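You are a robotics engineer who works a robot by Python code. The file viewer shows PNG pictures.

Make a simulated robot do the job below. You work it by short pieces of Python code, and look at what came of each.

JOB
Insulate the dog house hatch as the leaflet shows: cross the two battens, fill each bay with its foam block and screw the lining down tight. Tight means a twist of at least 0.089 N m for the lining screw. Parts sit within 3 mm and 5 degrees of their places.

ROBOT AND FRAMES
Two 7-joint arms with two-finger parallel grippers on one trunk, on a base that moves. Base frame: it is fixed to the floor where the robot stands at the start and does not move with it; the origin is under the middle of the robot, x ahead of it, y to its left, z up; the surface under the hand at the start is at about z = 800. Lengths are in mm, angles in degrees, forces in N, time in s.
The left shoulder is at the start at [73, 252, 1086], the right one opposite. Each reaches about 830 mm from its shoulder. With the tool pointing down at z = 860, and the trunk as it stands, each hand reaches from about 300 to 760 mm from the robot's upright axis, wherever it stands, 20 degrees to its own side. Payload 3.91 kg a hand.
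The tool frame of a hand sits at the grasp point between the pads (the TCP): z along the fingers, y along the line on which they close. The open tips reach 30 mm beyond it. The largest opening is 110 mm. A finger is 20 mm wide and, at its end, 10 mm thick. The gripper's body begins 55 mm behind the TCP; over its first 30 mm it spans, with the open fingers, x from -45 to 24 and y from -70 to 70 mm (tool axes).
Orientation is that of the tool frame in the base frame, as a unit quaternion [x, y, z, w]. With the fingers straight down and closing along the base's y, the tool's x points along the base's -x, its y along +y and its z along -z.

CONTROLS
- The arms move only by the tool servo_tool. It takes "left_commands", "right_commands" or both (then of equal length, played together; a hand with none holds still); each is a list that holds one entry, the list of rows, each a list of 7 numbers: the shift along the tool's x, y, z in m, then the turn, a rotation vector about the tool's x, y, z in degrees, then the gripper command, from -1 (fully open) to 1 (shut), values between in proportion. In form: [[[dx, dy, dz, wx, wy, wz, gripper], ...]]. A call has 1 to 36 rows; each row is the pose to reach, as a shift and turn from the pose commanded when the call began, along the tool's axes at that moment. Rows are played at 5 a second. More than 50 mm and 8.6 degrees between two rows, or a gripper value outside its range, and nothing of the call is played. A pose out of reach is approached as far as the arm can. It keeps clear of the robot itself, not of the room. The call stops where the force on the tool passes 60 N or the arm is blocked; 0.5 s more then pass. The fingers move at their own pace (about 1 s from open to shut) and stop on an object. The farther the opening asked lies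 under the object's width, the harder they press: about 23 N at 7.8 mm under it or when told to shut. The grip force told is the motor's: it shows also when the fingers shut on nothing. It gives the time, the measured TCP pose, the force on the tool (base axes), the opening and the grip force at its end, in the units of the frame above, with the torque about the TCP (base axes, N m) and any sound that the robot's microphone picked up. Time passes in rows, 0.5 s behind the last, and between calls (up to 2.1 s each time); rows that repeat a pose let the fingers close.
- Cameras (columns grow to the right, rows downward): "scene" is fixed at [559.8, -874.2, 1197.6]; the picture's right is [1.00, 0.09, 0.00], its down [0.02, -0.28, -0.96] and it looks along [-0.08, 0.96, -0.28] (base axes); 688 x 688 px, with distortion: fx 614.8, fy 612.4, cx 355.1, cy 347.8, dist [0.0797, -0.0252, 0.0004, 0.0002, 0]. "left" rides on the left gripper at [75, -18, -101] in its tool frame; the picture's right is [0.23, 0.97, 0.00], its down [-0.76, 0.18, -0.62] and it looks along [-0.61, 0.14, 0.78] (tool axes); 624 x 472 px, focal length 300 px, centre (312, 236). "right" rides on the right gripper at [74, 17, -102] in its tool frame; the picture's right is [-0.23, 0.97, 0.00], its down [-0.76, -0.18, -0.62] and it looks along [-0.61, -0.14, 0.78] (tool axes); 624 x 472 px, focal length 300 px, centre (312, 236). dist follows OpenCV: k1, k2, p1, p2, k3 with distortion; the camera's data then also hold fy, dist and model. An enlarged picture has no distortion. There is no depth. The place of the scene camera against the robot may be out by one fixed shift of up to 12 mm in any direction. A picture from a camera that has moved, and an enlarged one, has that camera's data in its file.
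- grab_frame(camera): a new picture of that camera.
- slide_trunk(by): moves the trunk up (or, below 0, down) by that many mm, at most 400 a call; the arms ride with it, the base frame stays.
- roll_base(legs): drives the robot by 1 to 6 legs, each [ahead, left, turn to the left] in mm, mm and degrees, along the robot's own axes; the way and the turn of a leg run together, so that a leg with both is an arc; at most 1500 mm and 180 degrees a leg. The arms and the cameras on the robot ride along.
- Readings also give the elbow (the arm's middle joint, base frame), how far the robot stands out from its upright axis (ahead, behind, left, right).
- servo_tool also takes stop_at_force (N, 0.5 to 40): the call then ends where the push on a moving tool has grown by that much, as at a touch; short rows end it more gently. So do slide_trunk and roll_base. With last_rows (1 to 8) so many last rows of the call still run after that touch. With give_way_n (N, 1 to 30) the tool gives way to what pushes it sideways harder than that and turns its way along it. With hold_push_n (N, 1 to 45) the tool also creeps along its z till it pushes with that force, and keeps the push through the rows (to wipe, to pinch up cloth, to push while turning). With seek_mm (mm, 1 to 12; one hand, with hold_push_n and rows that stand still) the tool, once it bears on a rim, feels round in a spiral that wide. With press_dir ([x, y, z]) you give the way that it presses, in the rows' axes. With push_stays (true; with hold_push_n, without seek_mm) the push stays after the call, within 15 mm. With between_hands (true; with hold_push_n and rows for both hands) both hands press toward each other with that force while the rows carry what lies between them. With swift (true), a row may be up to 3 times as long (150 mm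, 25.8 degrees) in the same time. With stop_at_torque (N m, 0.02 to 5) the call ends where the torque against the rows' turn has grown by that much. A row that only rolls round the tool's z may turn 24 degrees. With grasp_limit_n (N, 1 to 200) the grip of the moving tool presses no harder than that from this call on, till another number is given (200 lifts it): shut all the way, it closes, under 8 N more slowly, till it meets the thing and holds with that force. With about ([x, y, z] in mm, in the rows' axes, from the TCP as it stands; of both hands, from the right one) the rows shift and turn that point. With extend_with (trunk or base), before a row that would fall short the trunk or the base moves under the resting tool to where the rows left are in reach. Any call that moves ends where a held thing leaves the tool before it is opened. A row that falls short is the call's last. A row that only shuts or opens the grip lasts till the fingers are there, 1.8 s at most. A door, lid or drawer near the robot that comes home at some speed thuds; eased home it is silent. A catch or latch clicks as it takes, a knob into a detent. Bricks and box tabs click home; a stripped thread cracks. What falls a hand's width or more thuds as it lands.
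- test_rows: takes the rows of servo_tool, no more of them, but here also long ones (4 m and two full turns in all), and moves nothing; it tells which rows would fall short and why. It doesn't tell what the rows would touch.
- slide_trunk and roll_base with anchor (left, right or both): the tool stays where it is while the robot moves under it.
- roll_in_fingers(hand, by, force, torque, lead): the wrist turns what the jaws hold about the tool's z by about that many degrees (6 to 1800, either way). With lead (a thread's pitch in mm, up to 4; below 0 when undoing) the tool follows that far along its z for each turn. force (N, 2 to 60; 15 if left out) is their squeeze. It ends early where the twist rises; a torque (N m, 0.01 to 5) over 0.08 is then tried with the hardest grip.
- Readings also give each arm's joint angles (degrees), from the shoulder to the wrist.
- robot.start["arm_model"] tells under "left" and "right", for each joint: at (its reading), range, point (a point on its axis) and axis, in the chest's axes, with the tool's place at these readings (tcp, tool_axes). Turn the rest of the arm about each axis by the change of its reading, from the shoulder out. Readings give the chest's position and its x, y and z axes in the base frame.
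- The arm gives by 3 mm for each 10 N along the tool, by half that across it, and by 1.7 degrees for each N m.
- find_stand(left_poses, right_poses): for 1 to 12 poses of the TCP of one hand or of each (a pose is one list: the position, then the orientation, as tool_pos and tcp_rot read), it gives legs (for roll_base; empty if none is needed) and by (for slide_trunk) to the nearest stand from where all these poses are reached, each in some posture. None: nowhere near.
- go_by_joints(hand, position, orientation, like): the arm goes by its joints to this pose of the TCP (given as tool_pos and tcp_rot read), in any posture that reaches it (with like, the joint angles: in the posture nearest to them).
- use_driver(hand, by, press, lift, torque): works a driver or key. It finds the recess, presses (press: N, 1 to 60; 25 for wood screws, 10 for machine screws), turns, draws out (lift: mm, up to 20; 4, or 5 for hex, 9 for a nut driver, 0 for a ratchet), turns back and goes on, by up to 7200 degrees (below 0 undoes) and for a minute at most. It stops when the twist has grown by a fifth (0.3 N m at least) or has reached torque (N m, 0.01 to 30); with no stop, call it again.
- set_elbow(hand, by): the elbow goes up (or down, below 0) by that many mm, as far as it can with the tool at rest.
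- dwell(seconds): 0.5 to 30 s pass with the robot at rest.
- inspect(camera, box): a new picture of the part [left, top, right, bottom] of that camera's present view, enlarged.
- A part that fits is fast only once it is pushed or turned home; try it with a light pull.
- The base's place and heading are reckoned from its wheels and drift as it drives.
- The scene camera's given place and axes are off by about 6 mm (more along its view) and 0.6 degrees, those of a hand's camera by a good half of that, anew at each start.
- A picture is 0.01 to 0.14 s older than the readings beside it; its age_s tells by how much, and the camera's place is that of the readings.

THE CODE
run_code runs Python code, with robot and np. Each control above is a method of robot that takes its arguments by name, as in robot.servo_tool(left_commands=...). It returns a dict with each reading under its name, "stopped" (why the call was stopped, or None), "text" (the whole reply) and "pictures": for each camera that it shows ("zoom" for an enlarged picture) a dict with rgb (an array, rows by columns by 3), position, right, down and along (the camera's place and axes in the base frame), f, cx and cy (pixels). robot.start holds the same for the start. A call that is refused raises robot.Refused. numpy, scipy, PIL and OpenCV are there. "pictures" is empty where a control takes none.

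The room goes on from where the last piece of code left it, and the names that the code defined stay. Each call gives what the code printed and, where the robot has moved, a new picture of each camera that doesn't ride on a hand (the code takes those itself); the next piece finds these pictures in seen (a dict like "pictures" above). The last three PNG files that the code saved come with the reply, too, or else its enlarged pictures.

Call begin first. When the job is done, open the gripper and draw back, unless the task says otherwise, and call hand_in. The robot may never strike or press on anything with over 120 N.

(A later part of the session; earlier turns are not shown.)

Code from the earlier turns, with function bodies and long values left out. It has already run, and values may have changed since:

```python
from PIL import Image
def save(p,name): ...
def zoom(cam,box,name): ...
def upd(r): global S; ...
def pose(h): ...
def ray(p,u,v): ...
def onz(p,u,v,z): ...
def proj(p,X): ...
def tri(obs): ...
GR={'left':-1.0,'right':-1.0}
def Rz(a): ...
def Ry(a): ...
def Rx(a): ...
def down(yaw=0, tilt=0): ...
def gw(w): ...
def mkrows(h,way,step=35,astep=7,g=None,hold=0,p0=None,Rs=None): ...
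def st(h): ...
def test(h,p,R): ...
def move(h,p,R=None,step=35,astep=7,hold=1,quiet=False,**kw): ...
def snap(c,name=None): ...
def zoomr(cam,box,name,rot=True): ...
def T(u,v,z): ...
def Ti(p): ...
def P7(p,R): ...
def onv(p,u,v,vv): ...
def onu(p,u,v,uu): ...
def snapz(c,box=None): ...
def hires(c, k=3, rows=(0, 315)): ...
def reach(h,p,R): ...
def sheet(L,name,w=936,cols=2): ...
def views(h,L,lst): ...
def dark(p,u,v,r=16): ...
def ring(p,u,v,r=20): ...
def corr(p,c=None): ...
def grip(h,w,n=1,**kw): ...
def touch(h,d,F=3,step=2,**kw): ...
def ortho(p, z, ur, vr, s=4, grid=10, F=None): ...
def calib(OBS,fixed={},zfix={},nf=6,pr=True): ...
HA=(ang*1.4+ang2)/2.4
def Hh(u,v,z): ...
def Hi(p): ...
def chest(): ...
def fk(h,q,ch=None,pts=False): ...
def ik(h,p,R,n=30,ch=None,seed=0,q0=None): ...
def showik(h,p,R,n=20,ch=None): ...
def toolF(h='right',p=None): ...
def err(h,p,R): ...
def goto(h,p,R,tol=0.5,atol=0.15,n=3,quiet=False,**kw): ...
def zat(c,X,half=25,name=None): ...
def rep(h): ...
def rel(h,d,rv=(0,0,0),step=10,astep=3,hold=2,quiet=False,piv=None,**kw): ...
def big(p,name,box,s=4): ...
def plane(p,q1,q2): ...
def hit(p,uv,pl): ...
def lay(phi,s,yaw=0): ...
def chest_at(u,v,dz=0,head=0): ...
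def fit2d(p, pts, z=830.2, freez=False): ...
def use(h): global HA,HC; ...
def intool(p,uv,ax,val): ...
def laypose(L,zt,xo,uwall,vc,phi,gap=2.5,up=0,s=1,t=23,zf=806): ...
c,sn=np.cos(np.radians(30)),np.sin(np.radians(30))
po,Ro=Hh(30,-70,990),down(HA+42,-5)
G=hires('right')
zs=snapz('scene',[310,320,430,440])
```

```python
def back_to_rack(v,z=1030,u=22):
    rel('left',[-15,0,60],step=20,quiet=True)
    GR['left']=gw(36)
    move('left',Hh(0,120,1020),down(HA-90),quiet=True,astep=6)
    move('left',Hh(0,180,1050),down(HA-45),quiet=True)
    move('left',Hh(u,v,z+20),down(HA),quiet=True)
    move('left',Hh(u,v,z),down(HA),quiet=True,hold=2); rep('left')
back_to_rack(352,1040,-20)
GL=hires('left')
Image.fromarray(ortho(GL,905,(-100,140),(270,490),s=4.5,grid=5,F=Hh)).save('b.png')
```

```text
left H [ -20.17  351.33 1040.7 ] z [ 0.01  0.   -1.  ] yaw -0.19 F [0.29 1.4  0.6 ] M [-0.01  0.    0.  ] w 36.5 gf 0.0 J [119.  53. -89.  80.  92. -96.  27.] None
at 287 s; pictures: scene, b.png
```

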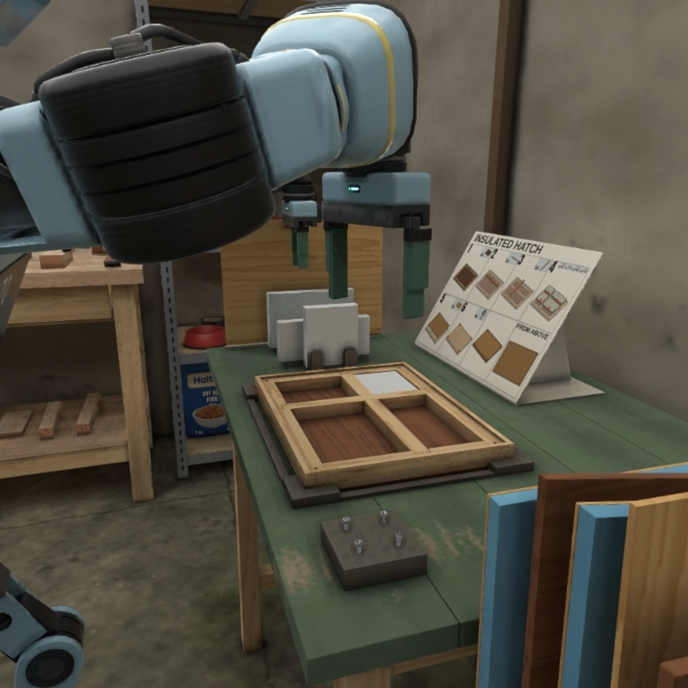

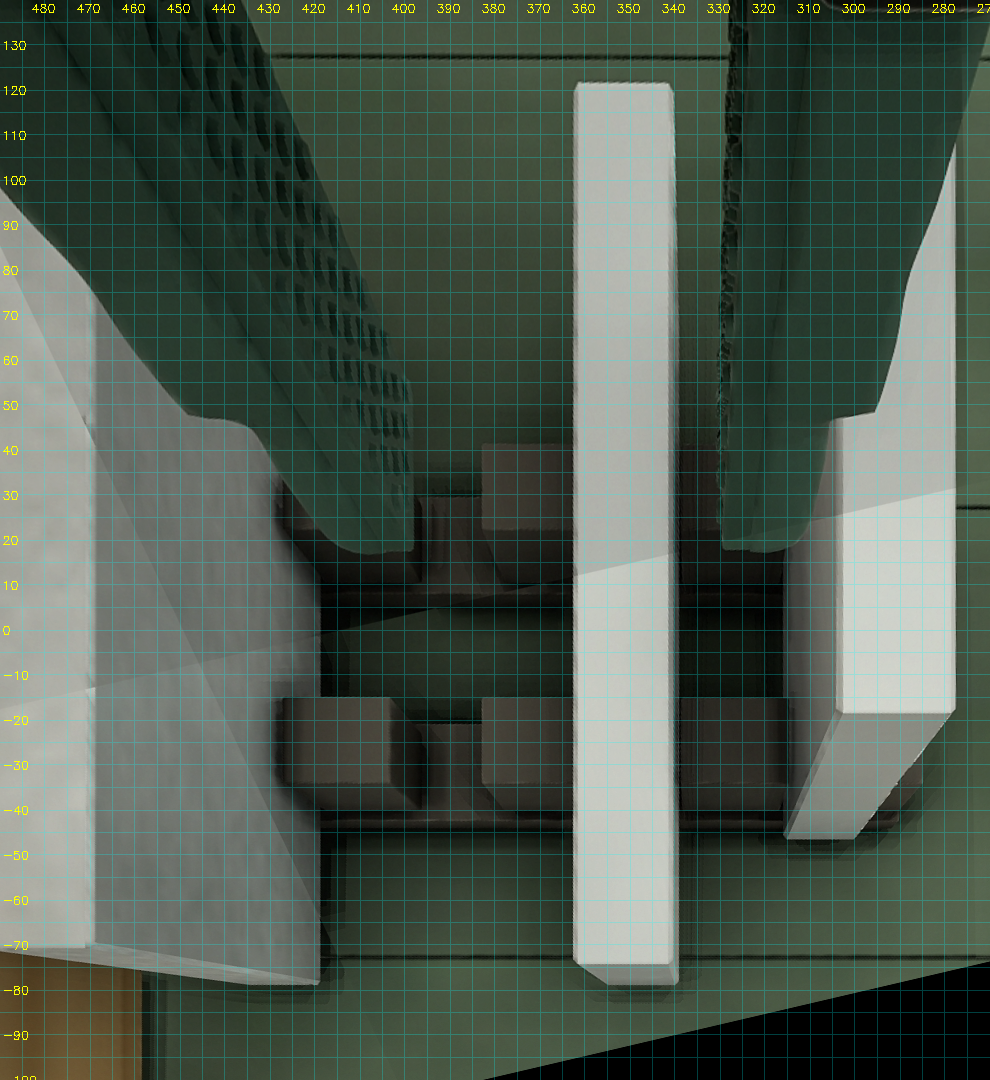

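```python
goto('left',Hh(25.7,351.3,965),down(HA),step=20,n=0)
goto('left',Hh(25.7,351.3,912),down(HA),step=5,n=1,stop_at_force=4)
grip('left',-1,4,grasp_limit_n=12); rep('left')
gB=Hi(pose('left')[0])
rel('left',[0,0,45],step=6,stop_at_force=6)
rel('left',[0,0,105],step=25)
move('left',Hh(0,200,1065),down(HA-20),quiet=True)
move('left',Hh(-10,100,1030),down(HA-90),quiet=True); rep('left')
pB,RB=laypose(85,gB[2]-900,0,120.7,-68.5,30,up=70); print(Hi(pB))
pm,Rm=laypose(85,gB[2]-900,0,100,40,45,up=90)
print(reach('left',pm,Rm)); move('left',pm,Rm,quiet=True,astep=5); rep('left')
print(reach('left',pB,RB))
```

```text
left H [ 23.37 352.64 964.2 ] err [ 2.33 -1.34  0.8 ] [ 0.2  -0.16 -0.06] F [ 0.02 -0.45 -1.  ] M [ 0.04 -0.02  0.02] w 36.5 J [112.  45. -91.  65.  90. -88.  20.] None
left H [ 24.28 352.46 912.8 ] err [ 1.42 -1.16 -0.8 ] [-0.47 -0.02 -0.17] F [-0.54  0.02  0.5 ] M [0.   0.03 0.02] w 36.5 J [107.  44. -91.  63.  88. -83.  20.] None
left pos [390.8 395.8 912.8] z [-0.01  0.01 -1.  ] y [-0.41  0.91  0.01] F [-0.1, 0.5, 1.1] M [0.03, -0.02, 0.01] w 22.3 gf 10.0 J [107.1, 43.5, -91.3, 63.1, 88.1, -83.2, 19.9] stop None
left H [ 24.19 352.5  912.8 ] z [-0.    0.01 -1.  ] yaw 0.17 F [0.11 0.5  1.1 ] M [ 0.02 -0.03  0.01] w 22.3 gf 10.0 J [107.  44. -91.  63.  88. -83.  20.] None
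left H [ 25.98 351.6  957.6 ] z [-0.    0.01 -1.  ] yaw 0.17 F [ 0.04  0.09 -0.1 ] M [-0.   -0.01  0.01] w 22.3 gf 10.9 J [112.  44. -92.  65.  90. -88.  21.] None
left H [  24.85  351.77 1060.2 ] z [-0.    0.01 -1.  ] yaw 0.06 F [ 0.63 -0.06 -0.5 ] M [ 0.01 -0.    0.03] w 22.3 gf 10.5 J [121.  43. -89.  63.  92. -98.  20.] None
left H [  -8.88   99.8  1031.  ] z [ 0.01  0.   -1.  ] yaw -90.17 F [1.33 0.29 0.  ] M [-0.01  0.01  0.  ] w 22.3 gf 10.9 J [119.  24. -88.  78.  93. -95. -37.] None
[ 27.75 -68.5  934.86]
(True, 'every row is in reach')
left H [ 20.21  39.93 973.9 ] z [ 0.71  0.   -0.71] yaw -89.71 F [-0.26 -0.1   0.4 ] M [-0.03 -0.01 -0.01] w 22.3 gf 10.5 J [113.  24. -98. 100.  42. -74.  -3.] None
(True, 'every row is in reach')
at 304 s; pictures: scene
```

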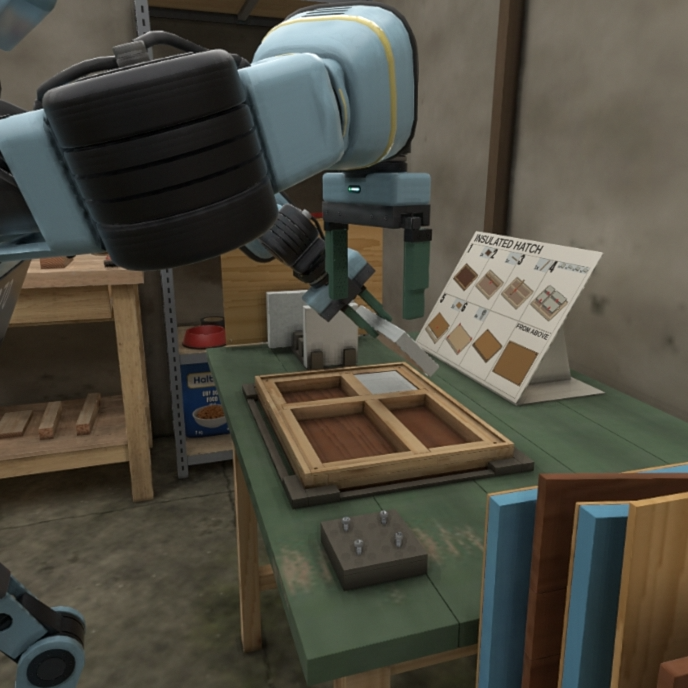

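```python
pB,RB=laypose(85,gB[2]-900,-0.5,120.7,-68.5,30,up=60,gap=3.5)
move('left',pB,RB,quiet=True,astep=5,step=25)
pB,RB=laypose(85,gB[2]-900,-0.5,120.7,-68.5,30,up=29,gap=3.5)
goto('left',pB,RB,n=1,step=8,stop_at_force=4)
use('right')
po,Ro=Hh(75,-205,975),down(HA+13,5)
print(reach('right',po,Ro))
move('right',po,Ro,quiet=True,hold=2); rep('right')
G=hires('right'); save(G,'a.png')
use('left')
GL=hires('left'); save(GL,'b.png')
```

```text
left H [ 25.77 -68.46 893.8 ] err [0.99 0.46 0.06] [ 0.35  0.02 -0.08] F [ 0.09 -0.04 -0.8 ] M [-0.02  0.01 -0.02] w 22.3 J [ 102.    5. -106.   84.   17.  -75.   13.] None
(True, 'every row is in reach')
right H [  76.06 -206.35  974.7 ] z [-0.08 -0.02 -1.  ] yaw 13.24 F [-0.48 -0.12  0.3 ] M [-0.   -0.01  0.01] w 109.9 gf 0.0 J [ 113.   12.  -87.   39.  -91.   96. -164.] None
at 310 s; pictures: scene, a.png, b.png
```

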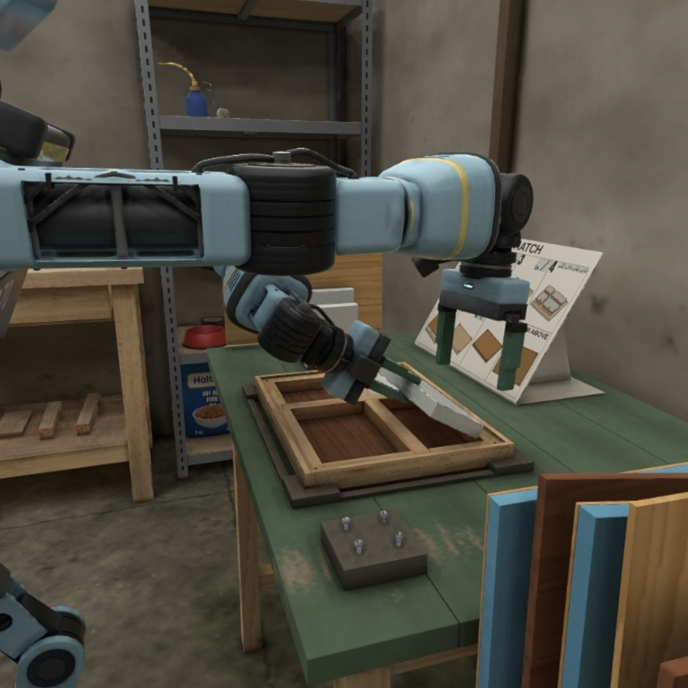

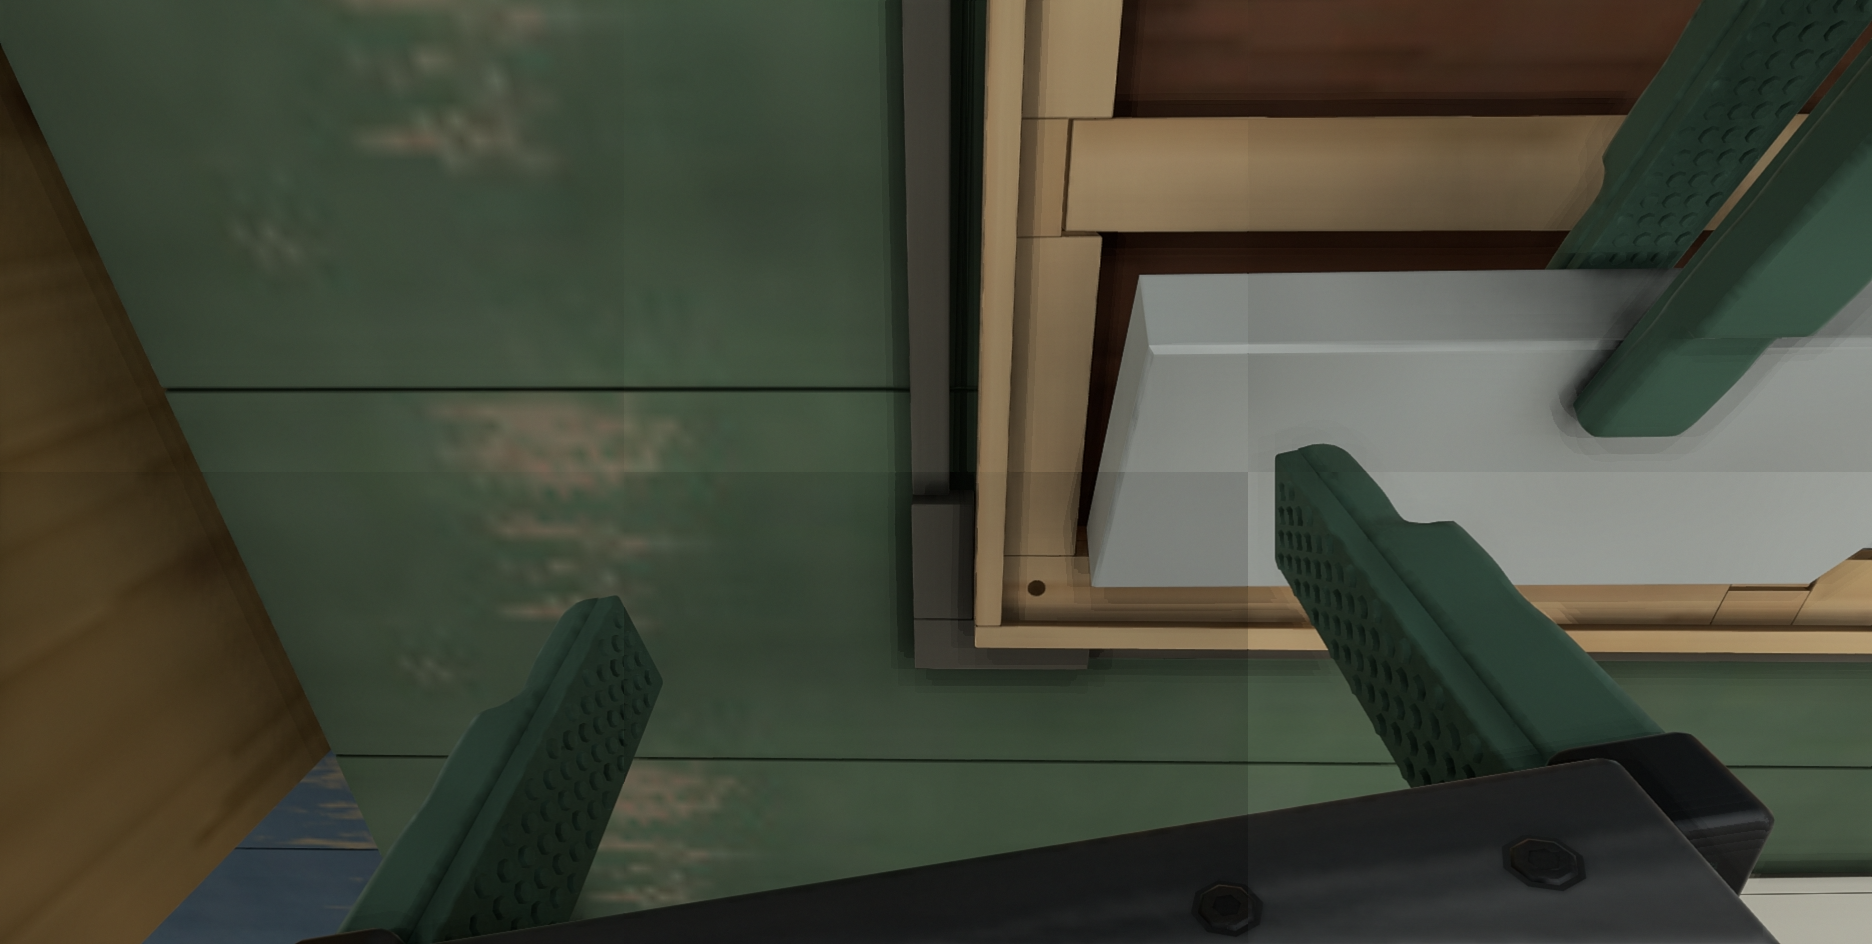

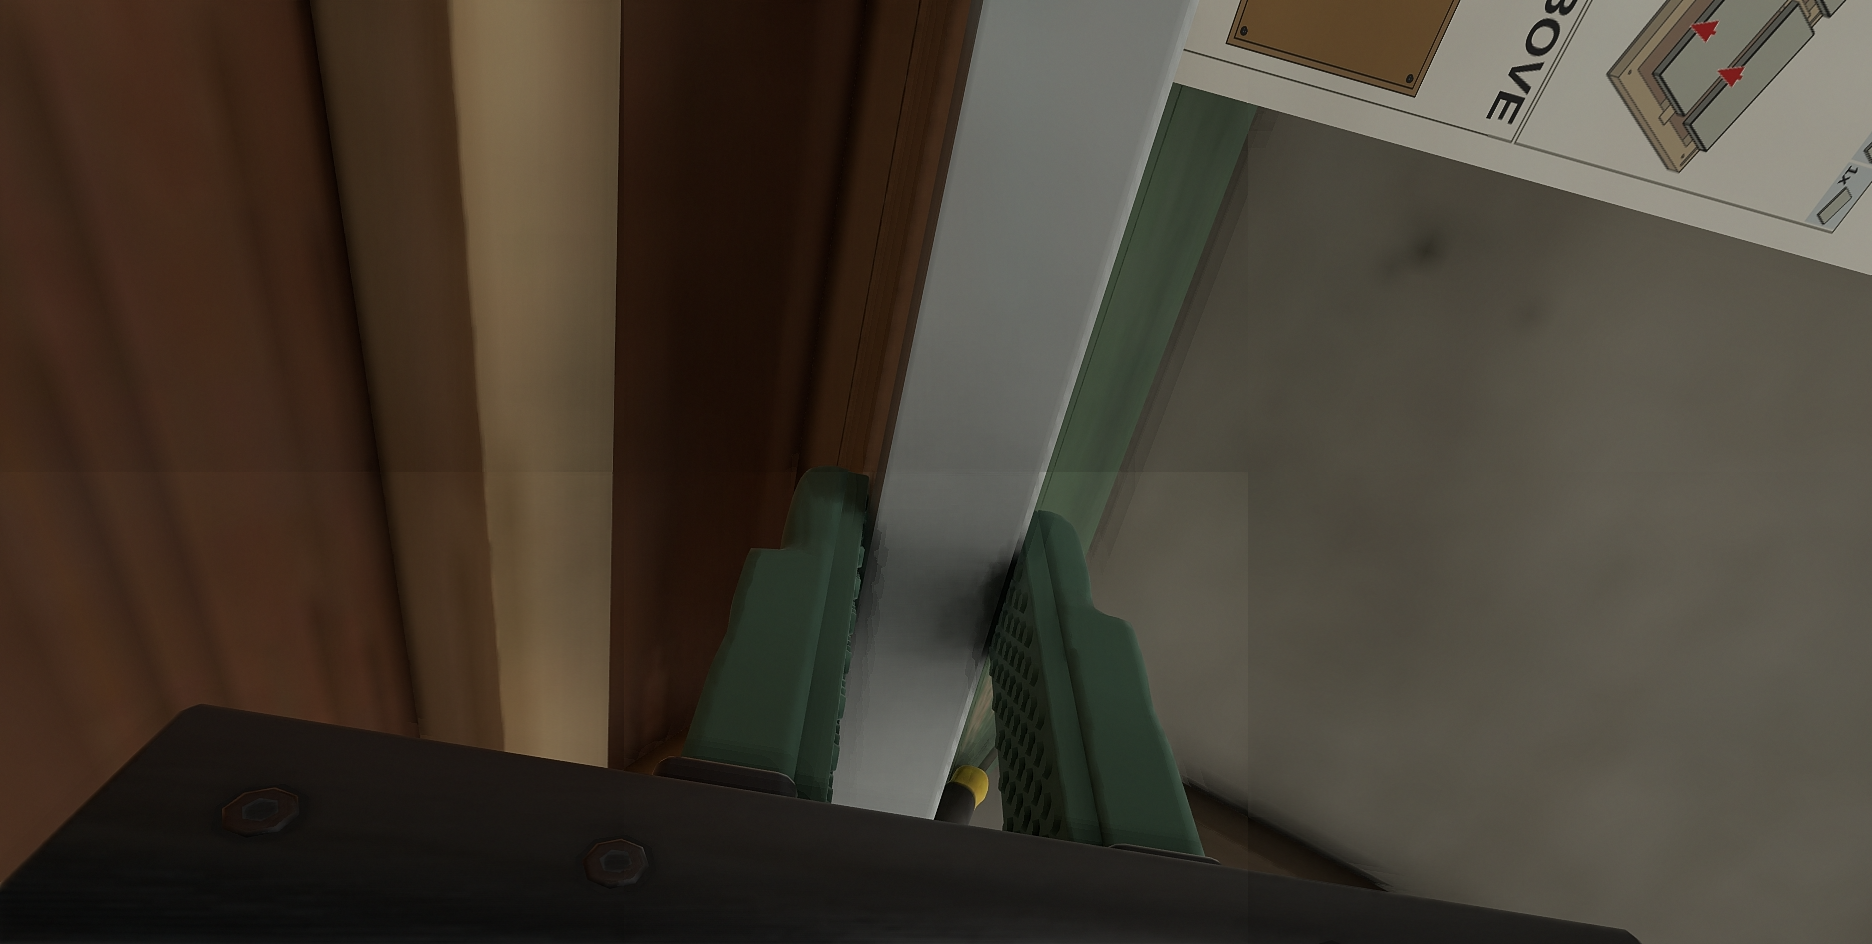

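```python
use('right'); g=corr(G)
print('bay',[Hi(onz(g,*uv,830.2)) for uv in [(1074,555),(1101,237),(1036,588),(1728,590),(1540,231)]])
print('blk',[Hi(onz(g,*uv,z)) for uv,z in [((1088,528),835),((1093,586),854),((1140,275),877),((1812,583),854),((1670,269),877)]])
use('left')
```

```text
bay [array([ 120.97, -168.26,  830.2 ]), array([  33.86, -168.54,  830.2 ]), array([ 132.26, -179.26,  830.2 ]), array([130.68,  33.51, 830.2 ]), array([ 32.48, -59.03, 830.2 ])]
blk [array([ 110.22, -165.49,  835.  ]), array([ 120.01, -165.35,  854.  ]), array([  36.37, -165.93,  877.  ]), array([117. ,  33.4, 854. ]), array([ 35.08, -55.97, 877.  ])]
at 310 s; pictures: none, as the robot has not moved
```

```python
rel('left',[-2,-1.0,0],[0,0,-0.5])
r=rel('left',[0,0,-34],step=1.0,stop_at_force=3)
G=hires('right'); save(G,'a.png')
zs=snapz('scene',[380,360,500,480]); save(zs,'b.png')
```

```text
left H [ 21.41 -70.15 893.6 ] z [ 0.87 -0.   -0.5 ] yaw -90.17 F [-0.46 -0.78  0.5 ] M [-0.01  0.02  0.03] w 22.3 gf 10.8 J [ 102.    5. -106.   85.   17.  -75.   13.] None
  >> ["stopped in row 32 (left hand): the force on the tool changed by as much as was asked; the commanded pose now lies on the row's line, as far along as the tool got"]
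left H [ 22.28 -68.67 864.1 ] z [ 0.87 -0.01 -0.5 ] yaw -90.45 F [ 0.23 -0.21 -1.  ] M [ 0.02 -0.04 -0.04] w 22.3 gf 10.5 J [ 100.    4. -108.   82.   14.  -73.   15.] stopped in row 32 (left hand): the force on the tool changed by as much as was asked; the commanded pose now lies on the row's line, as far along as the tool got
at 318 s; pictures: scene, a.png, b.png
```

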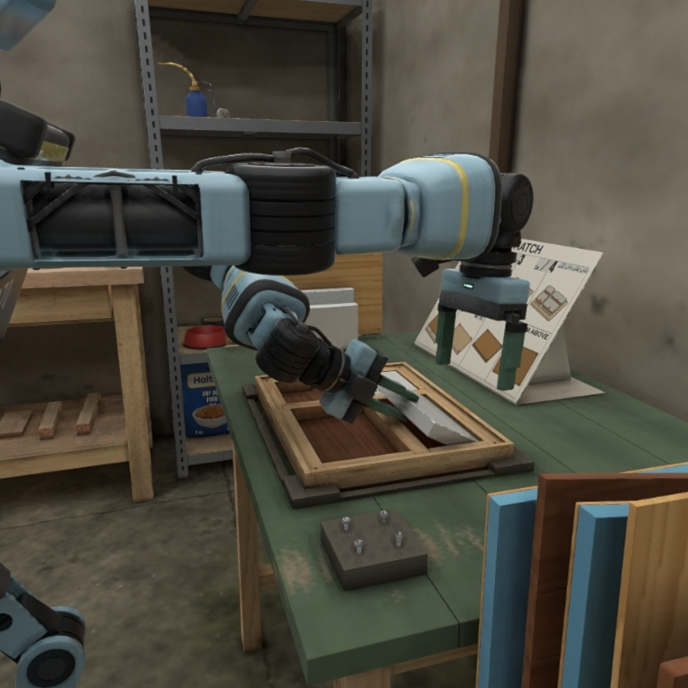

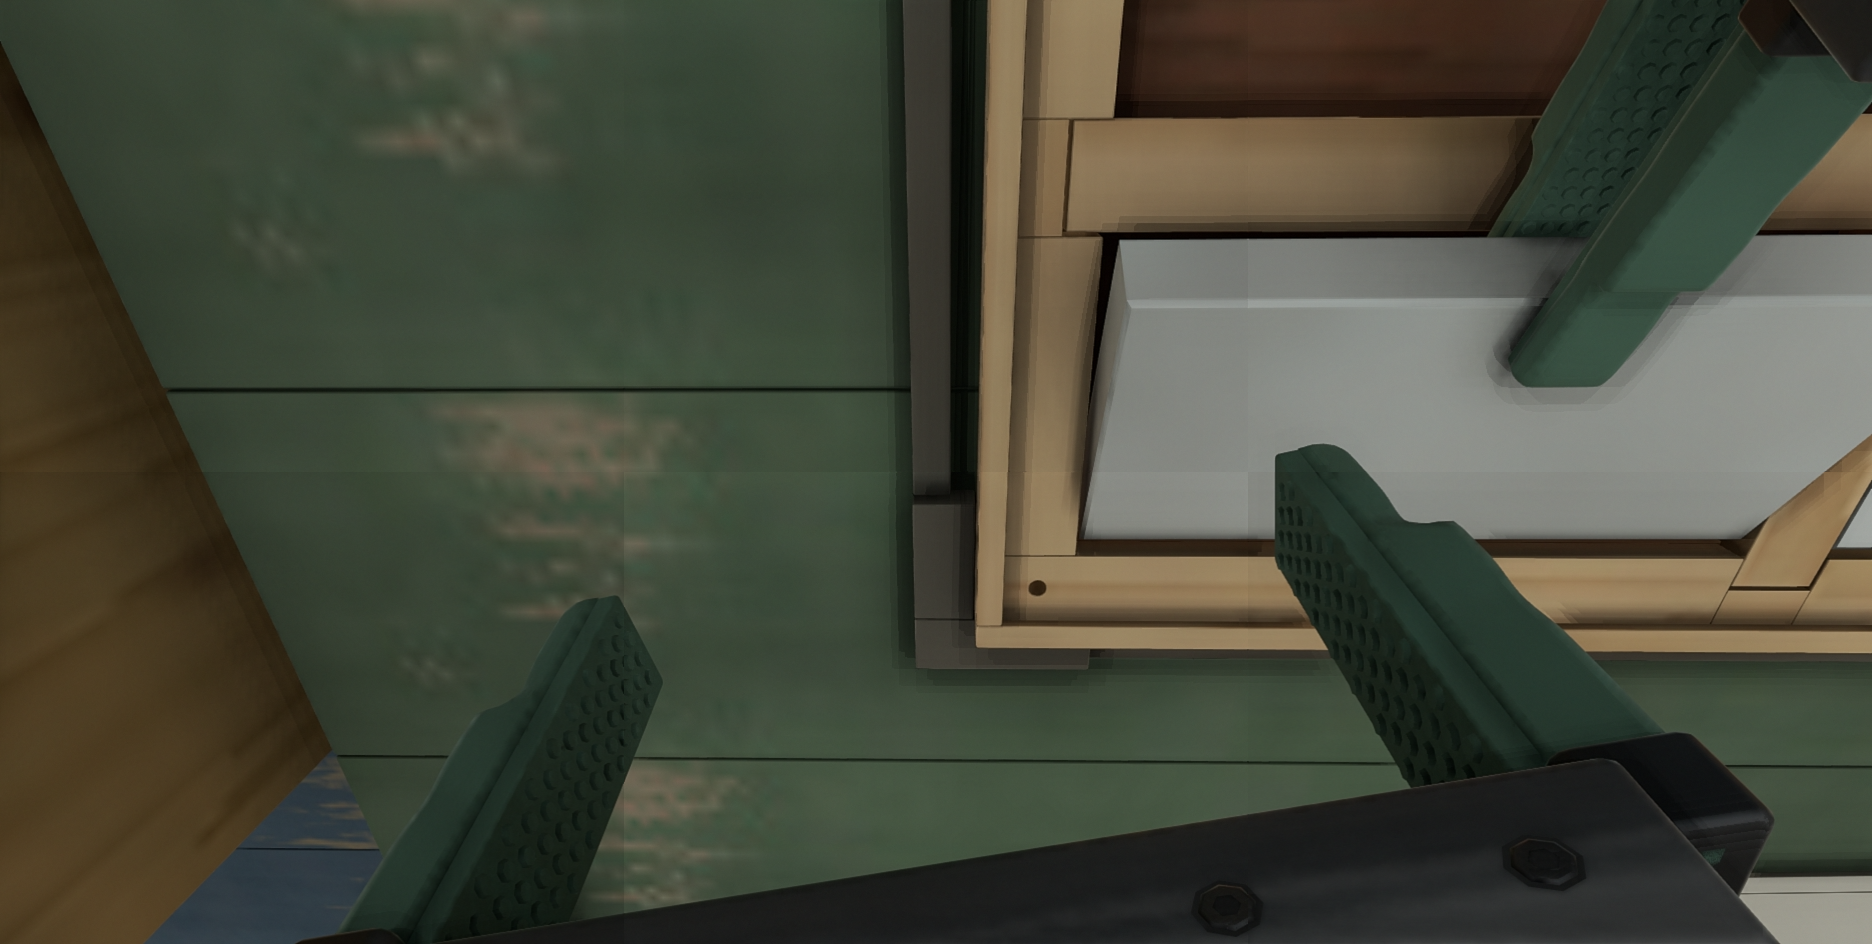

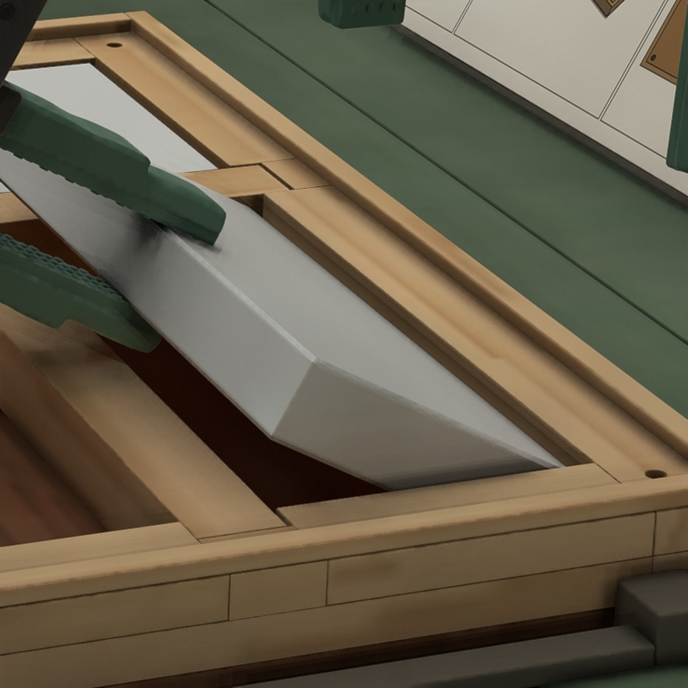

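```python
r=rel('left',[6,0,0.5],step=0.6,stop_at_force=2.5)
grip('left',32,3)
rel('left',[-33*c,0,33*sn-2],step=4,stop_at_force=5)
zs=snapz('scene',[380,360,500,480]); save(zs,'a.png')
z0=Hi(pose('left')[0])
rel('left',[6,0,877-z0[2]],step=4,stop_at_force=4)
rel('left',[24,0,0],step=0.8,stop_at_force=3)
zs=snapz('scene',[380,360,500,480]); save(zs,'b.png')
```

```text
>> ["stopped in row 10 (left hand): the force on the tool changed by as much as was asked; the commanded pose now lies on the row's line, as far along as the tool got"]
left H [ 27.41 -69.19 865.5 ] z [ 0.87 -0.01 -0.49] yaw -90.64 F [-1.62  1.04  0.2 ] M [ 0.01 -0.   -0.07] w 22.2 gf 10.3 J [ 100.    4. -108.   81.   14.  -72.   14.] stopped in row 10 (left hand): the force on the tool changed by as much as was asked; the commanded pose now lies on the row's line, as far along as the tool got
left pos [564.2  10.9 864.2] z [ 0.8   0.34 -0.5 ] y [0.45 0.2  0.87] F [-0.8, -0.6, 0.3] M [0.01, -0.01, 0.01] w 32.4 gf 0.1 J [99.4, 3.6, -108.3, 80.6, 13.8, -72.4, 14.6] stop None
left H [ -2.42 -67.92 878.1 ] z [ 0.87 -0.01 -0.5 ] yaw -90.40 F [-0.    0.98  0.3 ] M [-0.02  0.04  0.  ] w 32.4 gf 0.0 J [ 100.    5. -108.   89.   14.  -78.   15.] None
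left H [  4.44 -68.99 877.5 ] z [ 0.87 -0.01 -0.5 ] yaw -90.40 F [0.08 0.18 0.3 ] M [ 0.03  0.02 -0.02] w 32.4 gf 0.0 J [ 100.    5. -107.   87.   14.  -77.   15.] None
  >> ["stopped in row 21 (left hand): the force on the tool changed by as much as was asked; the commanded pose now lies on the row's line, as far along as the tool got"]
left H [ 18.51 -70.29 879.5 ] z [ 0.87 -0.01 -0.49] yaw -90.50 F [-0.63  0.06  0.1 ] M [ 0.02  0.01 -0.01] w 32.4 gf 0.1 J [ 100.    5. -107.   84.   14.  -75.   14.] stopped in row 21 (left hand): the force on the tool changed by as much as was asked; the commanded pose now lies on the row's line, as far along as the tool got
at 330 s; pictures: scene, a.png, b.png
```

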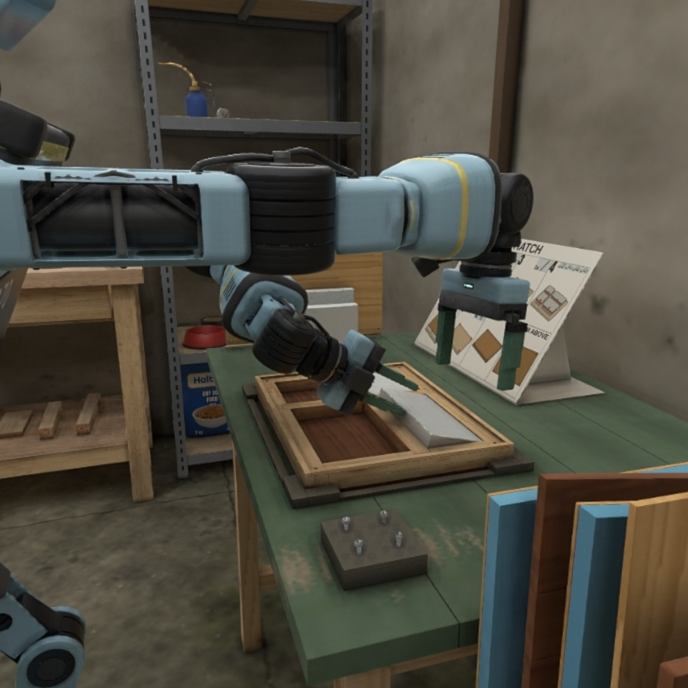

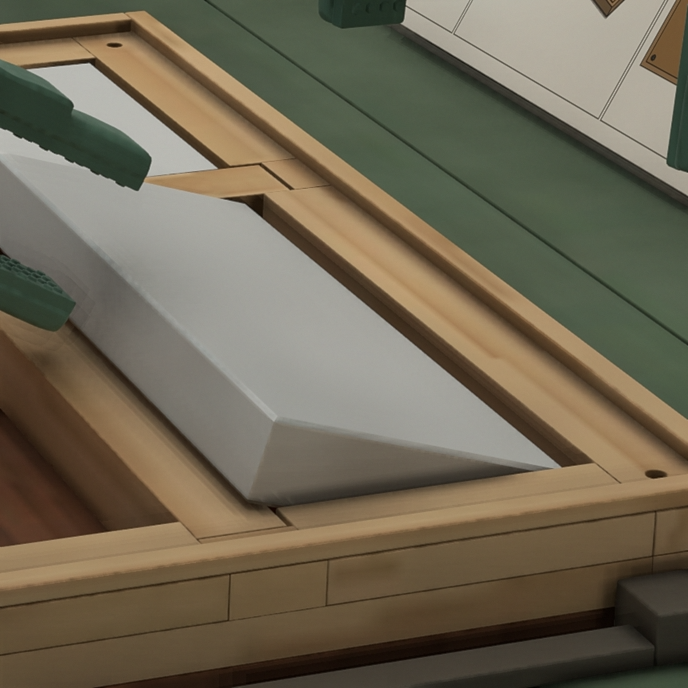

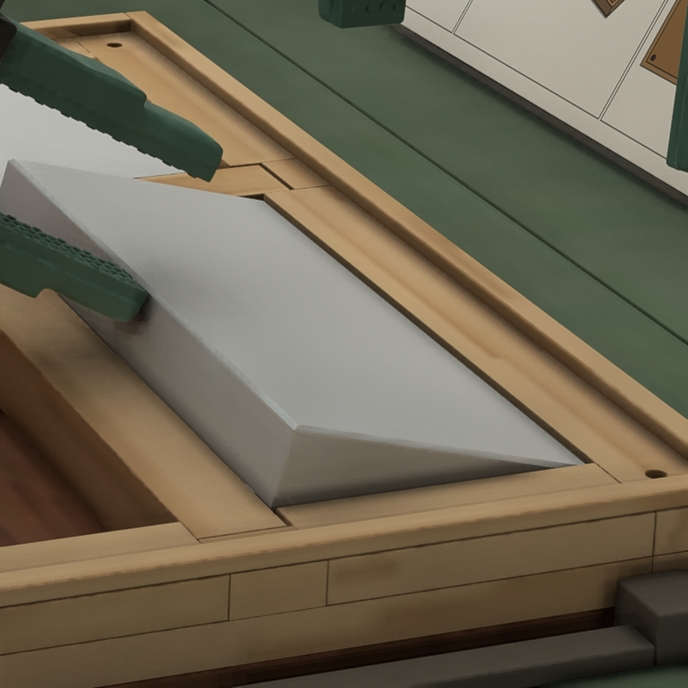

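```python
rel('left',[2.5,0,0],step=0.5,hold=3)
rel('left',[0,0,-6],step=0.5,hold=3)
zs=snapz('scene',[380,360,500,480]); save(zs,'a.png')
rel('left',[-8,0,0],step=2)
rel('left',[0,0,21],step=8,quiet=True)
rel('left',[26,0,0],step=8,stop_at_force=4)
rel('left',[0,0,-35],step=1.0,stop_at_force=6)
zs=snapz('scene',[380,360,500,480]); save(zs,'b.png')
```

```text
left H [ 18.89 -70.67 879.2 ] z [ 0.87 -0.01 -0.5 ] yaw -90.54 F [-4.23  1.32  1.3 ] M [ 0.05  0.11 -0.03] w 32.6 gf 0.5 J [ 100.    4. -107.   84.   14.  -75.   13.] None
left H [ 17.97 -69.28 872.  ] z [ 0.87 -0.01 -0.5 ] yaw -90.49 F [-5.72  0.67  1.7 ] M [0.07 0.16 0.09] w 33.1 gf 1.0 J [  99.    4. -107.   83.   14.  -75.   14.] None
left H [ 11.79 -69.17 871.2 ] z [ 0.87 -0.01 -0.5 ] yaw -90.61 F [0.27 0.86 0.6 ] M [-0.    0.02  0.02] w 32.4 gf 0.0 J [  99.    5. -107.   85.   13.  -76.   14.] None
left H [ 38.56 -67.23 892.9 ] z [ 0.87 -0.01 -0.5 ] yaw -90.61 F [-0.57 -0.3  -0.4 ] M [ 0.03 -0.03  0.02] w 32.4 gf 0.1 J [ 101.    4. -106.   81.   16.  -72.   11.] None
  >> ["stopped in row 31 (left hand): the force on the tool changed by as much as was asked; the commanded pose now lies on the row's line, as far along as the tool got"]
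left H [ 39.3  -68.76 866.9 ] z [ 0.87 -0.01 -0.49] yaw -90.49 F [ 0.76 -0.01  2.4 ] M [ 0.   -0.09  0.02] w 31.8 gf 0.1 J [  98.    3. -106.   78.   13.  -71.   12.] stopped in row 31 (left hand): the force on the tool changed by as much as was asked; the commanded pose now lies on the row's line, as far along as the tool got
at 346 s; pictures: scene, a.png, b.png
```

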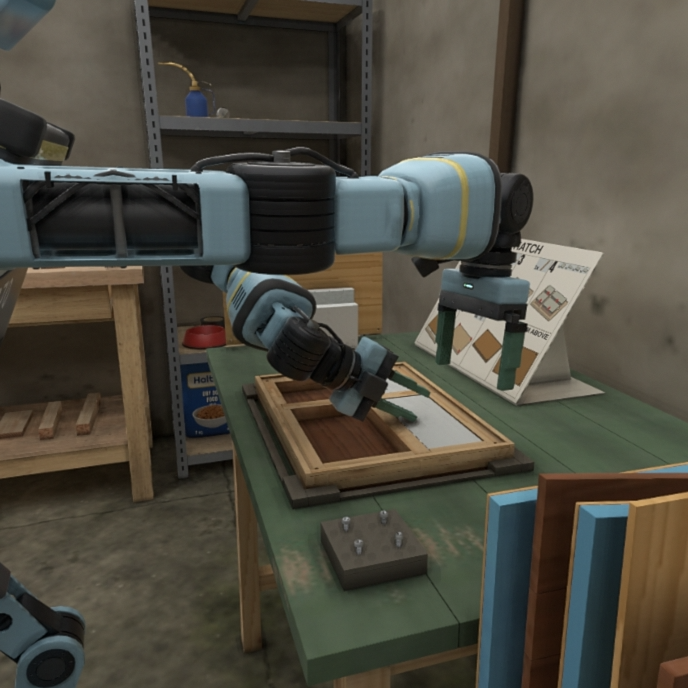

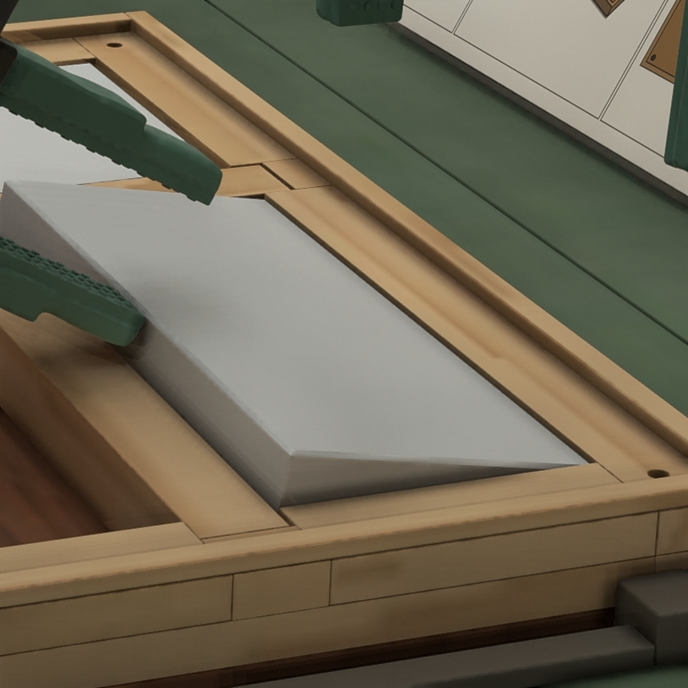

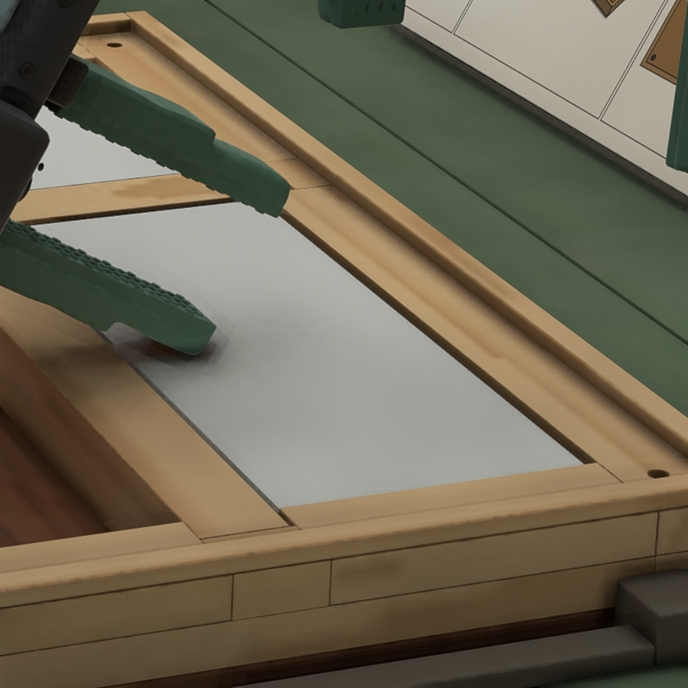

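```python
use('right'); move('right',Hh(-60,-300,1080),down(HA+13),quiet=True); use('left')
back_to_rack(298,1050,0)
GL=hires('left')
Image.fromarray(ortho(GL,940,(-100,140),(240,490),s=4.5,grid=5,F=Hh)).save('b.png')
```

```text
left H [   0.27  297.14 1050.9 ] z [ 0. -0. -1.] yaw 0.06 F [0.26 1.09 0.9 ] M [-0.   -0.01  0.  ] w 36.2 gf 0.1 J [118.  45. -85.  77.  91. -99.  32.] None
at 356 s; pictures: scene, b.png
```

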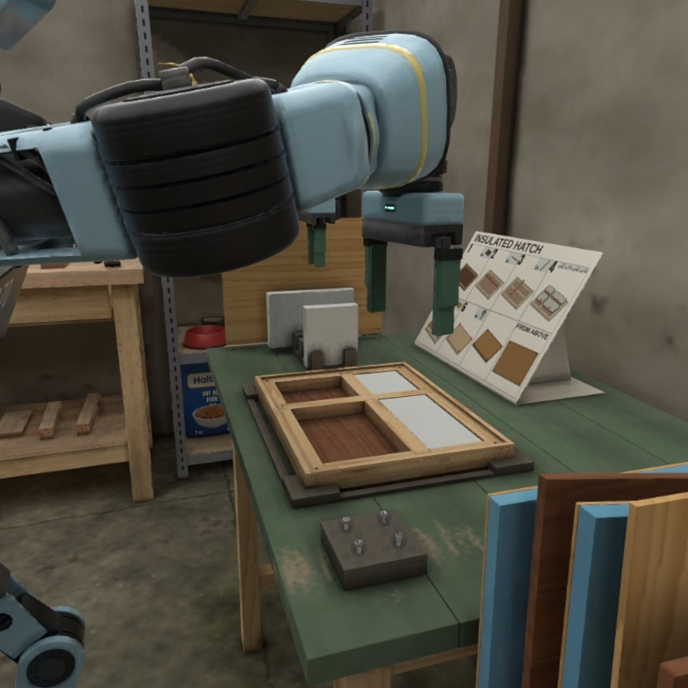

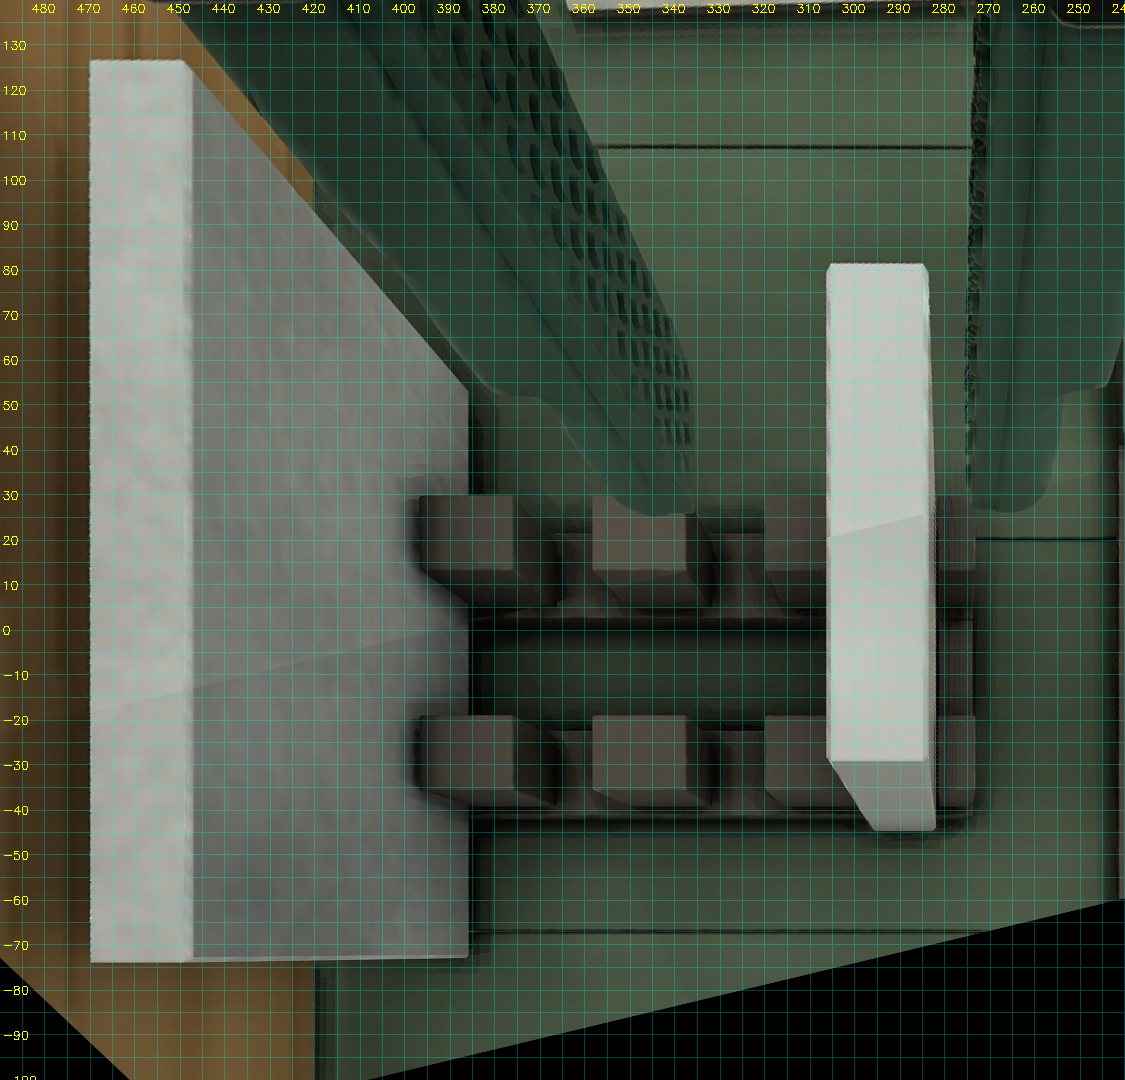

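```python
goto('left',Hh(26,295,990),down(HA),step=20,n=0)
goto('left',Hh(26,295,950),down(HA),step=5,n=1,stop_at_force=4)
grip('left',-1,4,grasp_limit_n=12); rep('left')
gA=Hi(pose('left')[0])
rel('left',[0,0,45],step=6,stop_at_force=6)
GL=hires('left'); save(GL,'a.png')
rel('left',[0,0,55],step=25)
move('left',Hh(-20,200,1055),down(HA-20),quiet=True)
move('left',Hh(-60,120,1040),down(HA-90),quiet=True); rep('left')
pA,RA=laypose(125,gA[2]-940,0,8.5,113.5,25,up=70); print(Hi(pA))
pm,Rm=laypose(125,gA[2]-940,0,30,113,50,up=80)
print(reach('left',pm,Rm)); move('left',pm,Rm,quiet=True,astep=5); rep('left')
print(reach('left',pA,RA))
```

```text
left H [ 24.34 295.69 990.6 ] err [ 1.66 -0.69 -0.6 ] [-0.18 -0.31 -0.06] F [-0.81  0.14  0.7 ] M [-0.02  0.02  0.02] w 36.2 J [113.  41. -85.  70.  88. -94.  28.] None
left H [ 26.36 293.59 949.1 ] err [-0.36  1.41  0.9 ] [ 0.05  0.22 -0.06] F [ 0.06  0.63 -0.1 ] M [ 0.03 -0.03  0.  ] w 36.2 J [108.  40. -85.  69.  86. -89.  28.] None
left pos [416.3 343.3 949.2] z [-0.  0. -1.] y [-0.41  0.91  0.  ] F [0.4, -0.4, 0.1] M [0.0, 0.01, -0.02] w 22.5 gf 10.3 J [108.5, 40.3, -85.5, 68.2, 85.8, -89.8, 27.9] stop None
left H [ 26.29 294.17 949.2 ] z [-0.  0. -1.] yaw 0.06 F [ 0.2  -0.53  0.1 ] M [ 0.    0.01 -0.02] w 22.5 gf 10.3 J [108.  40. -86.  68.  86. -90.  28.] None
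left H [ 27.49 293.42 994.9 ] z [-0.  0. -1.] yaw 0.06 F [ 0.3   0.19 -0.6 ] M [ 0.01 -0.01 -0.03] w 22.5 gf 9.9 J [114.  41. -86.  69.  88. -94.  28.] None
left H [  28.22  295.07 1048.9 ] z [-0.  0. -1.] yaw 0.06 F [-0.28  1.11 -0.5 ] M [-0.04 -0.01 -0.01] w 22.5 gf 10.4 J [ 118.   40.  -83.   67.   89. -100.   28.] None
left H [ -59.63  120.04 1039.1 ] z [ 0. -0. -1.] yaw -89.76 F [-0.11  0.49  0.2 ] M [0.04 0.02 0.04] w 22.5 gf 10.1 J [115.  32. -82.  93.  92. -99. -29.] None
[-120.49  113.5   943.14]
(True, 'every row is in reach')
left H [-67.51 113.57 996.3 ] z [ 0.64  0.   -0.77] yaw -89.95 F [-0.55  0.24 -0.2 ] M [-0.02  0.01  0.  ] w 22.5 gf 10.4 J [111.  41. -91. 124.  47. -85.  -5.] None
(True, 'every row is in reach')
at 372 s; pictures: scene, a.png
```

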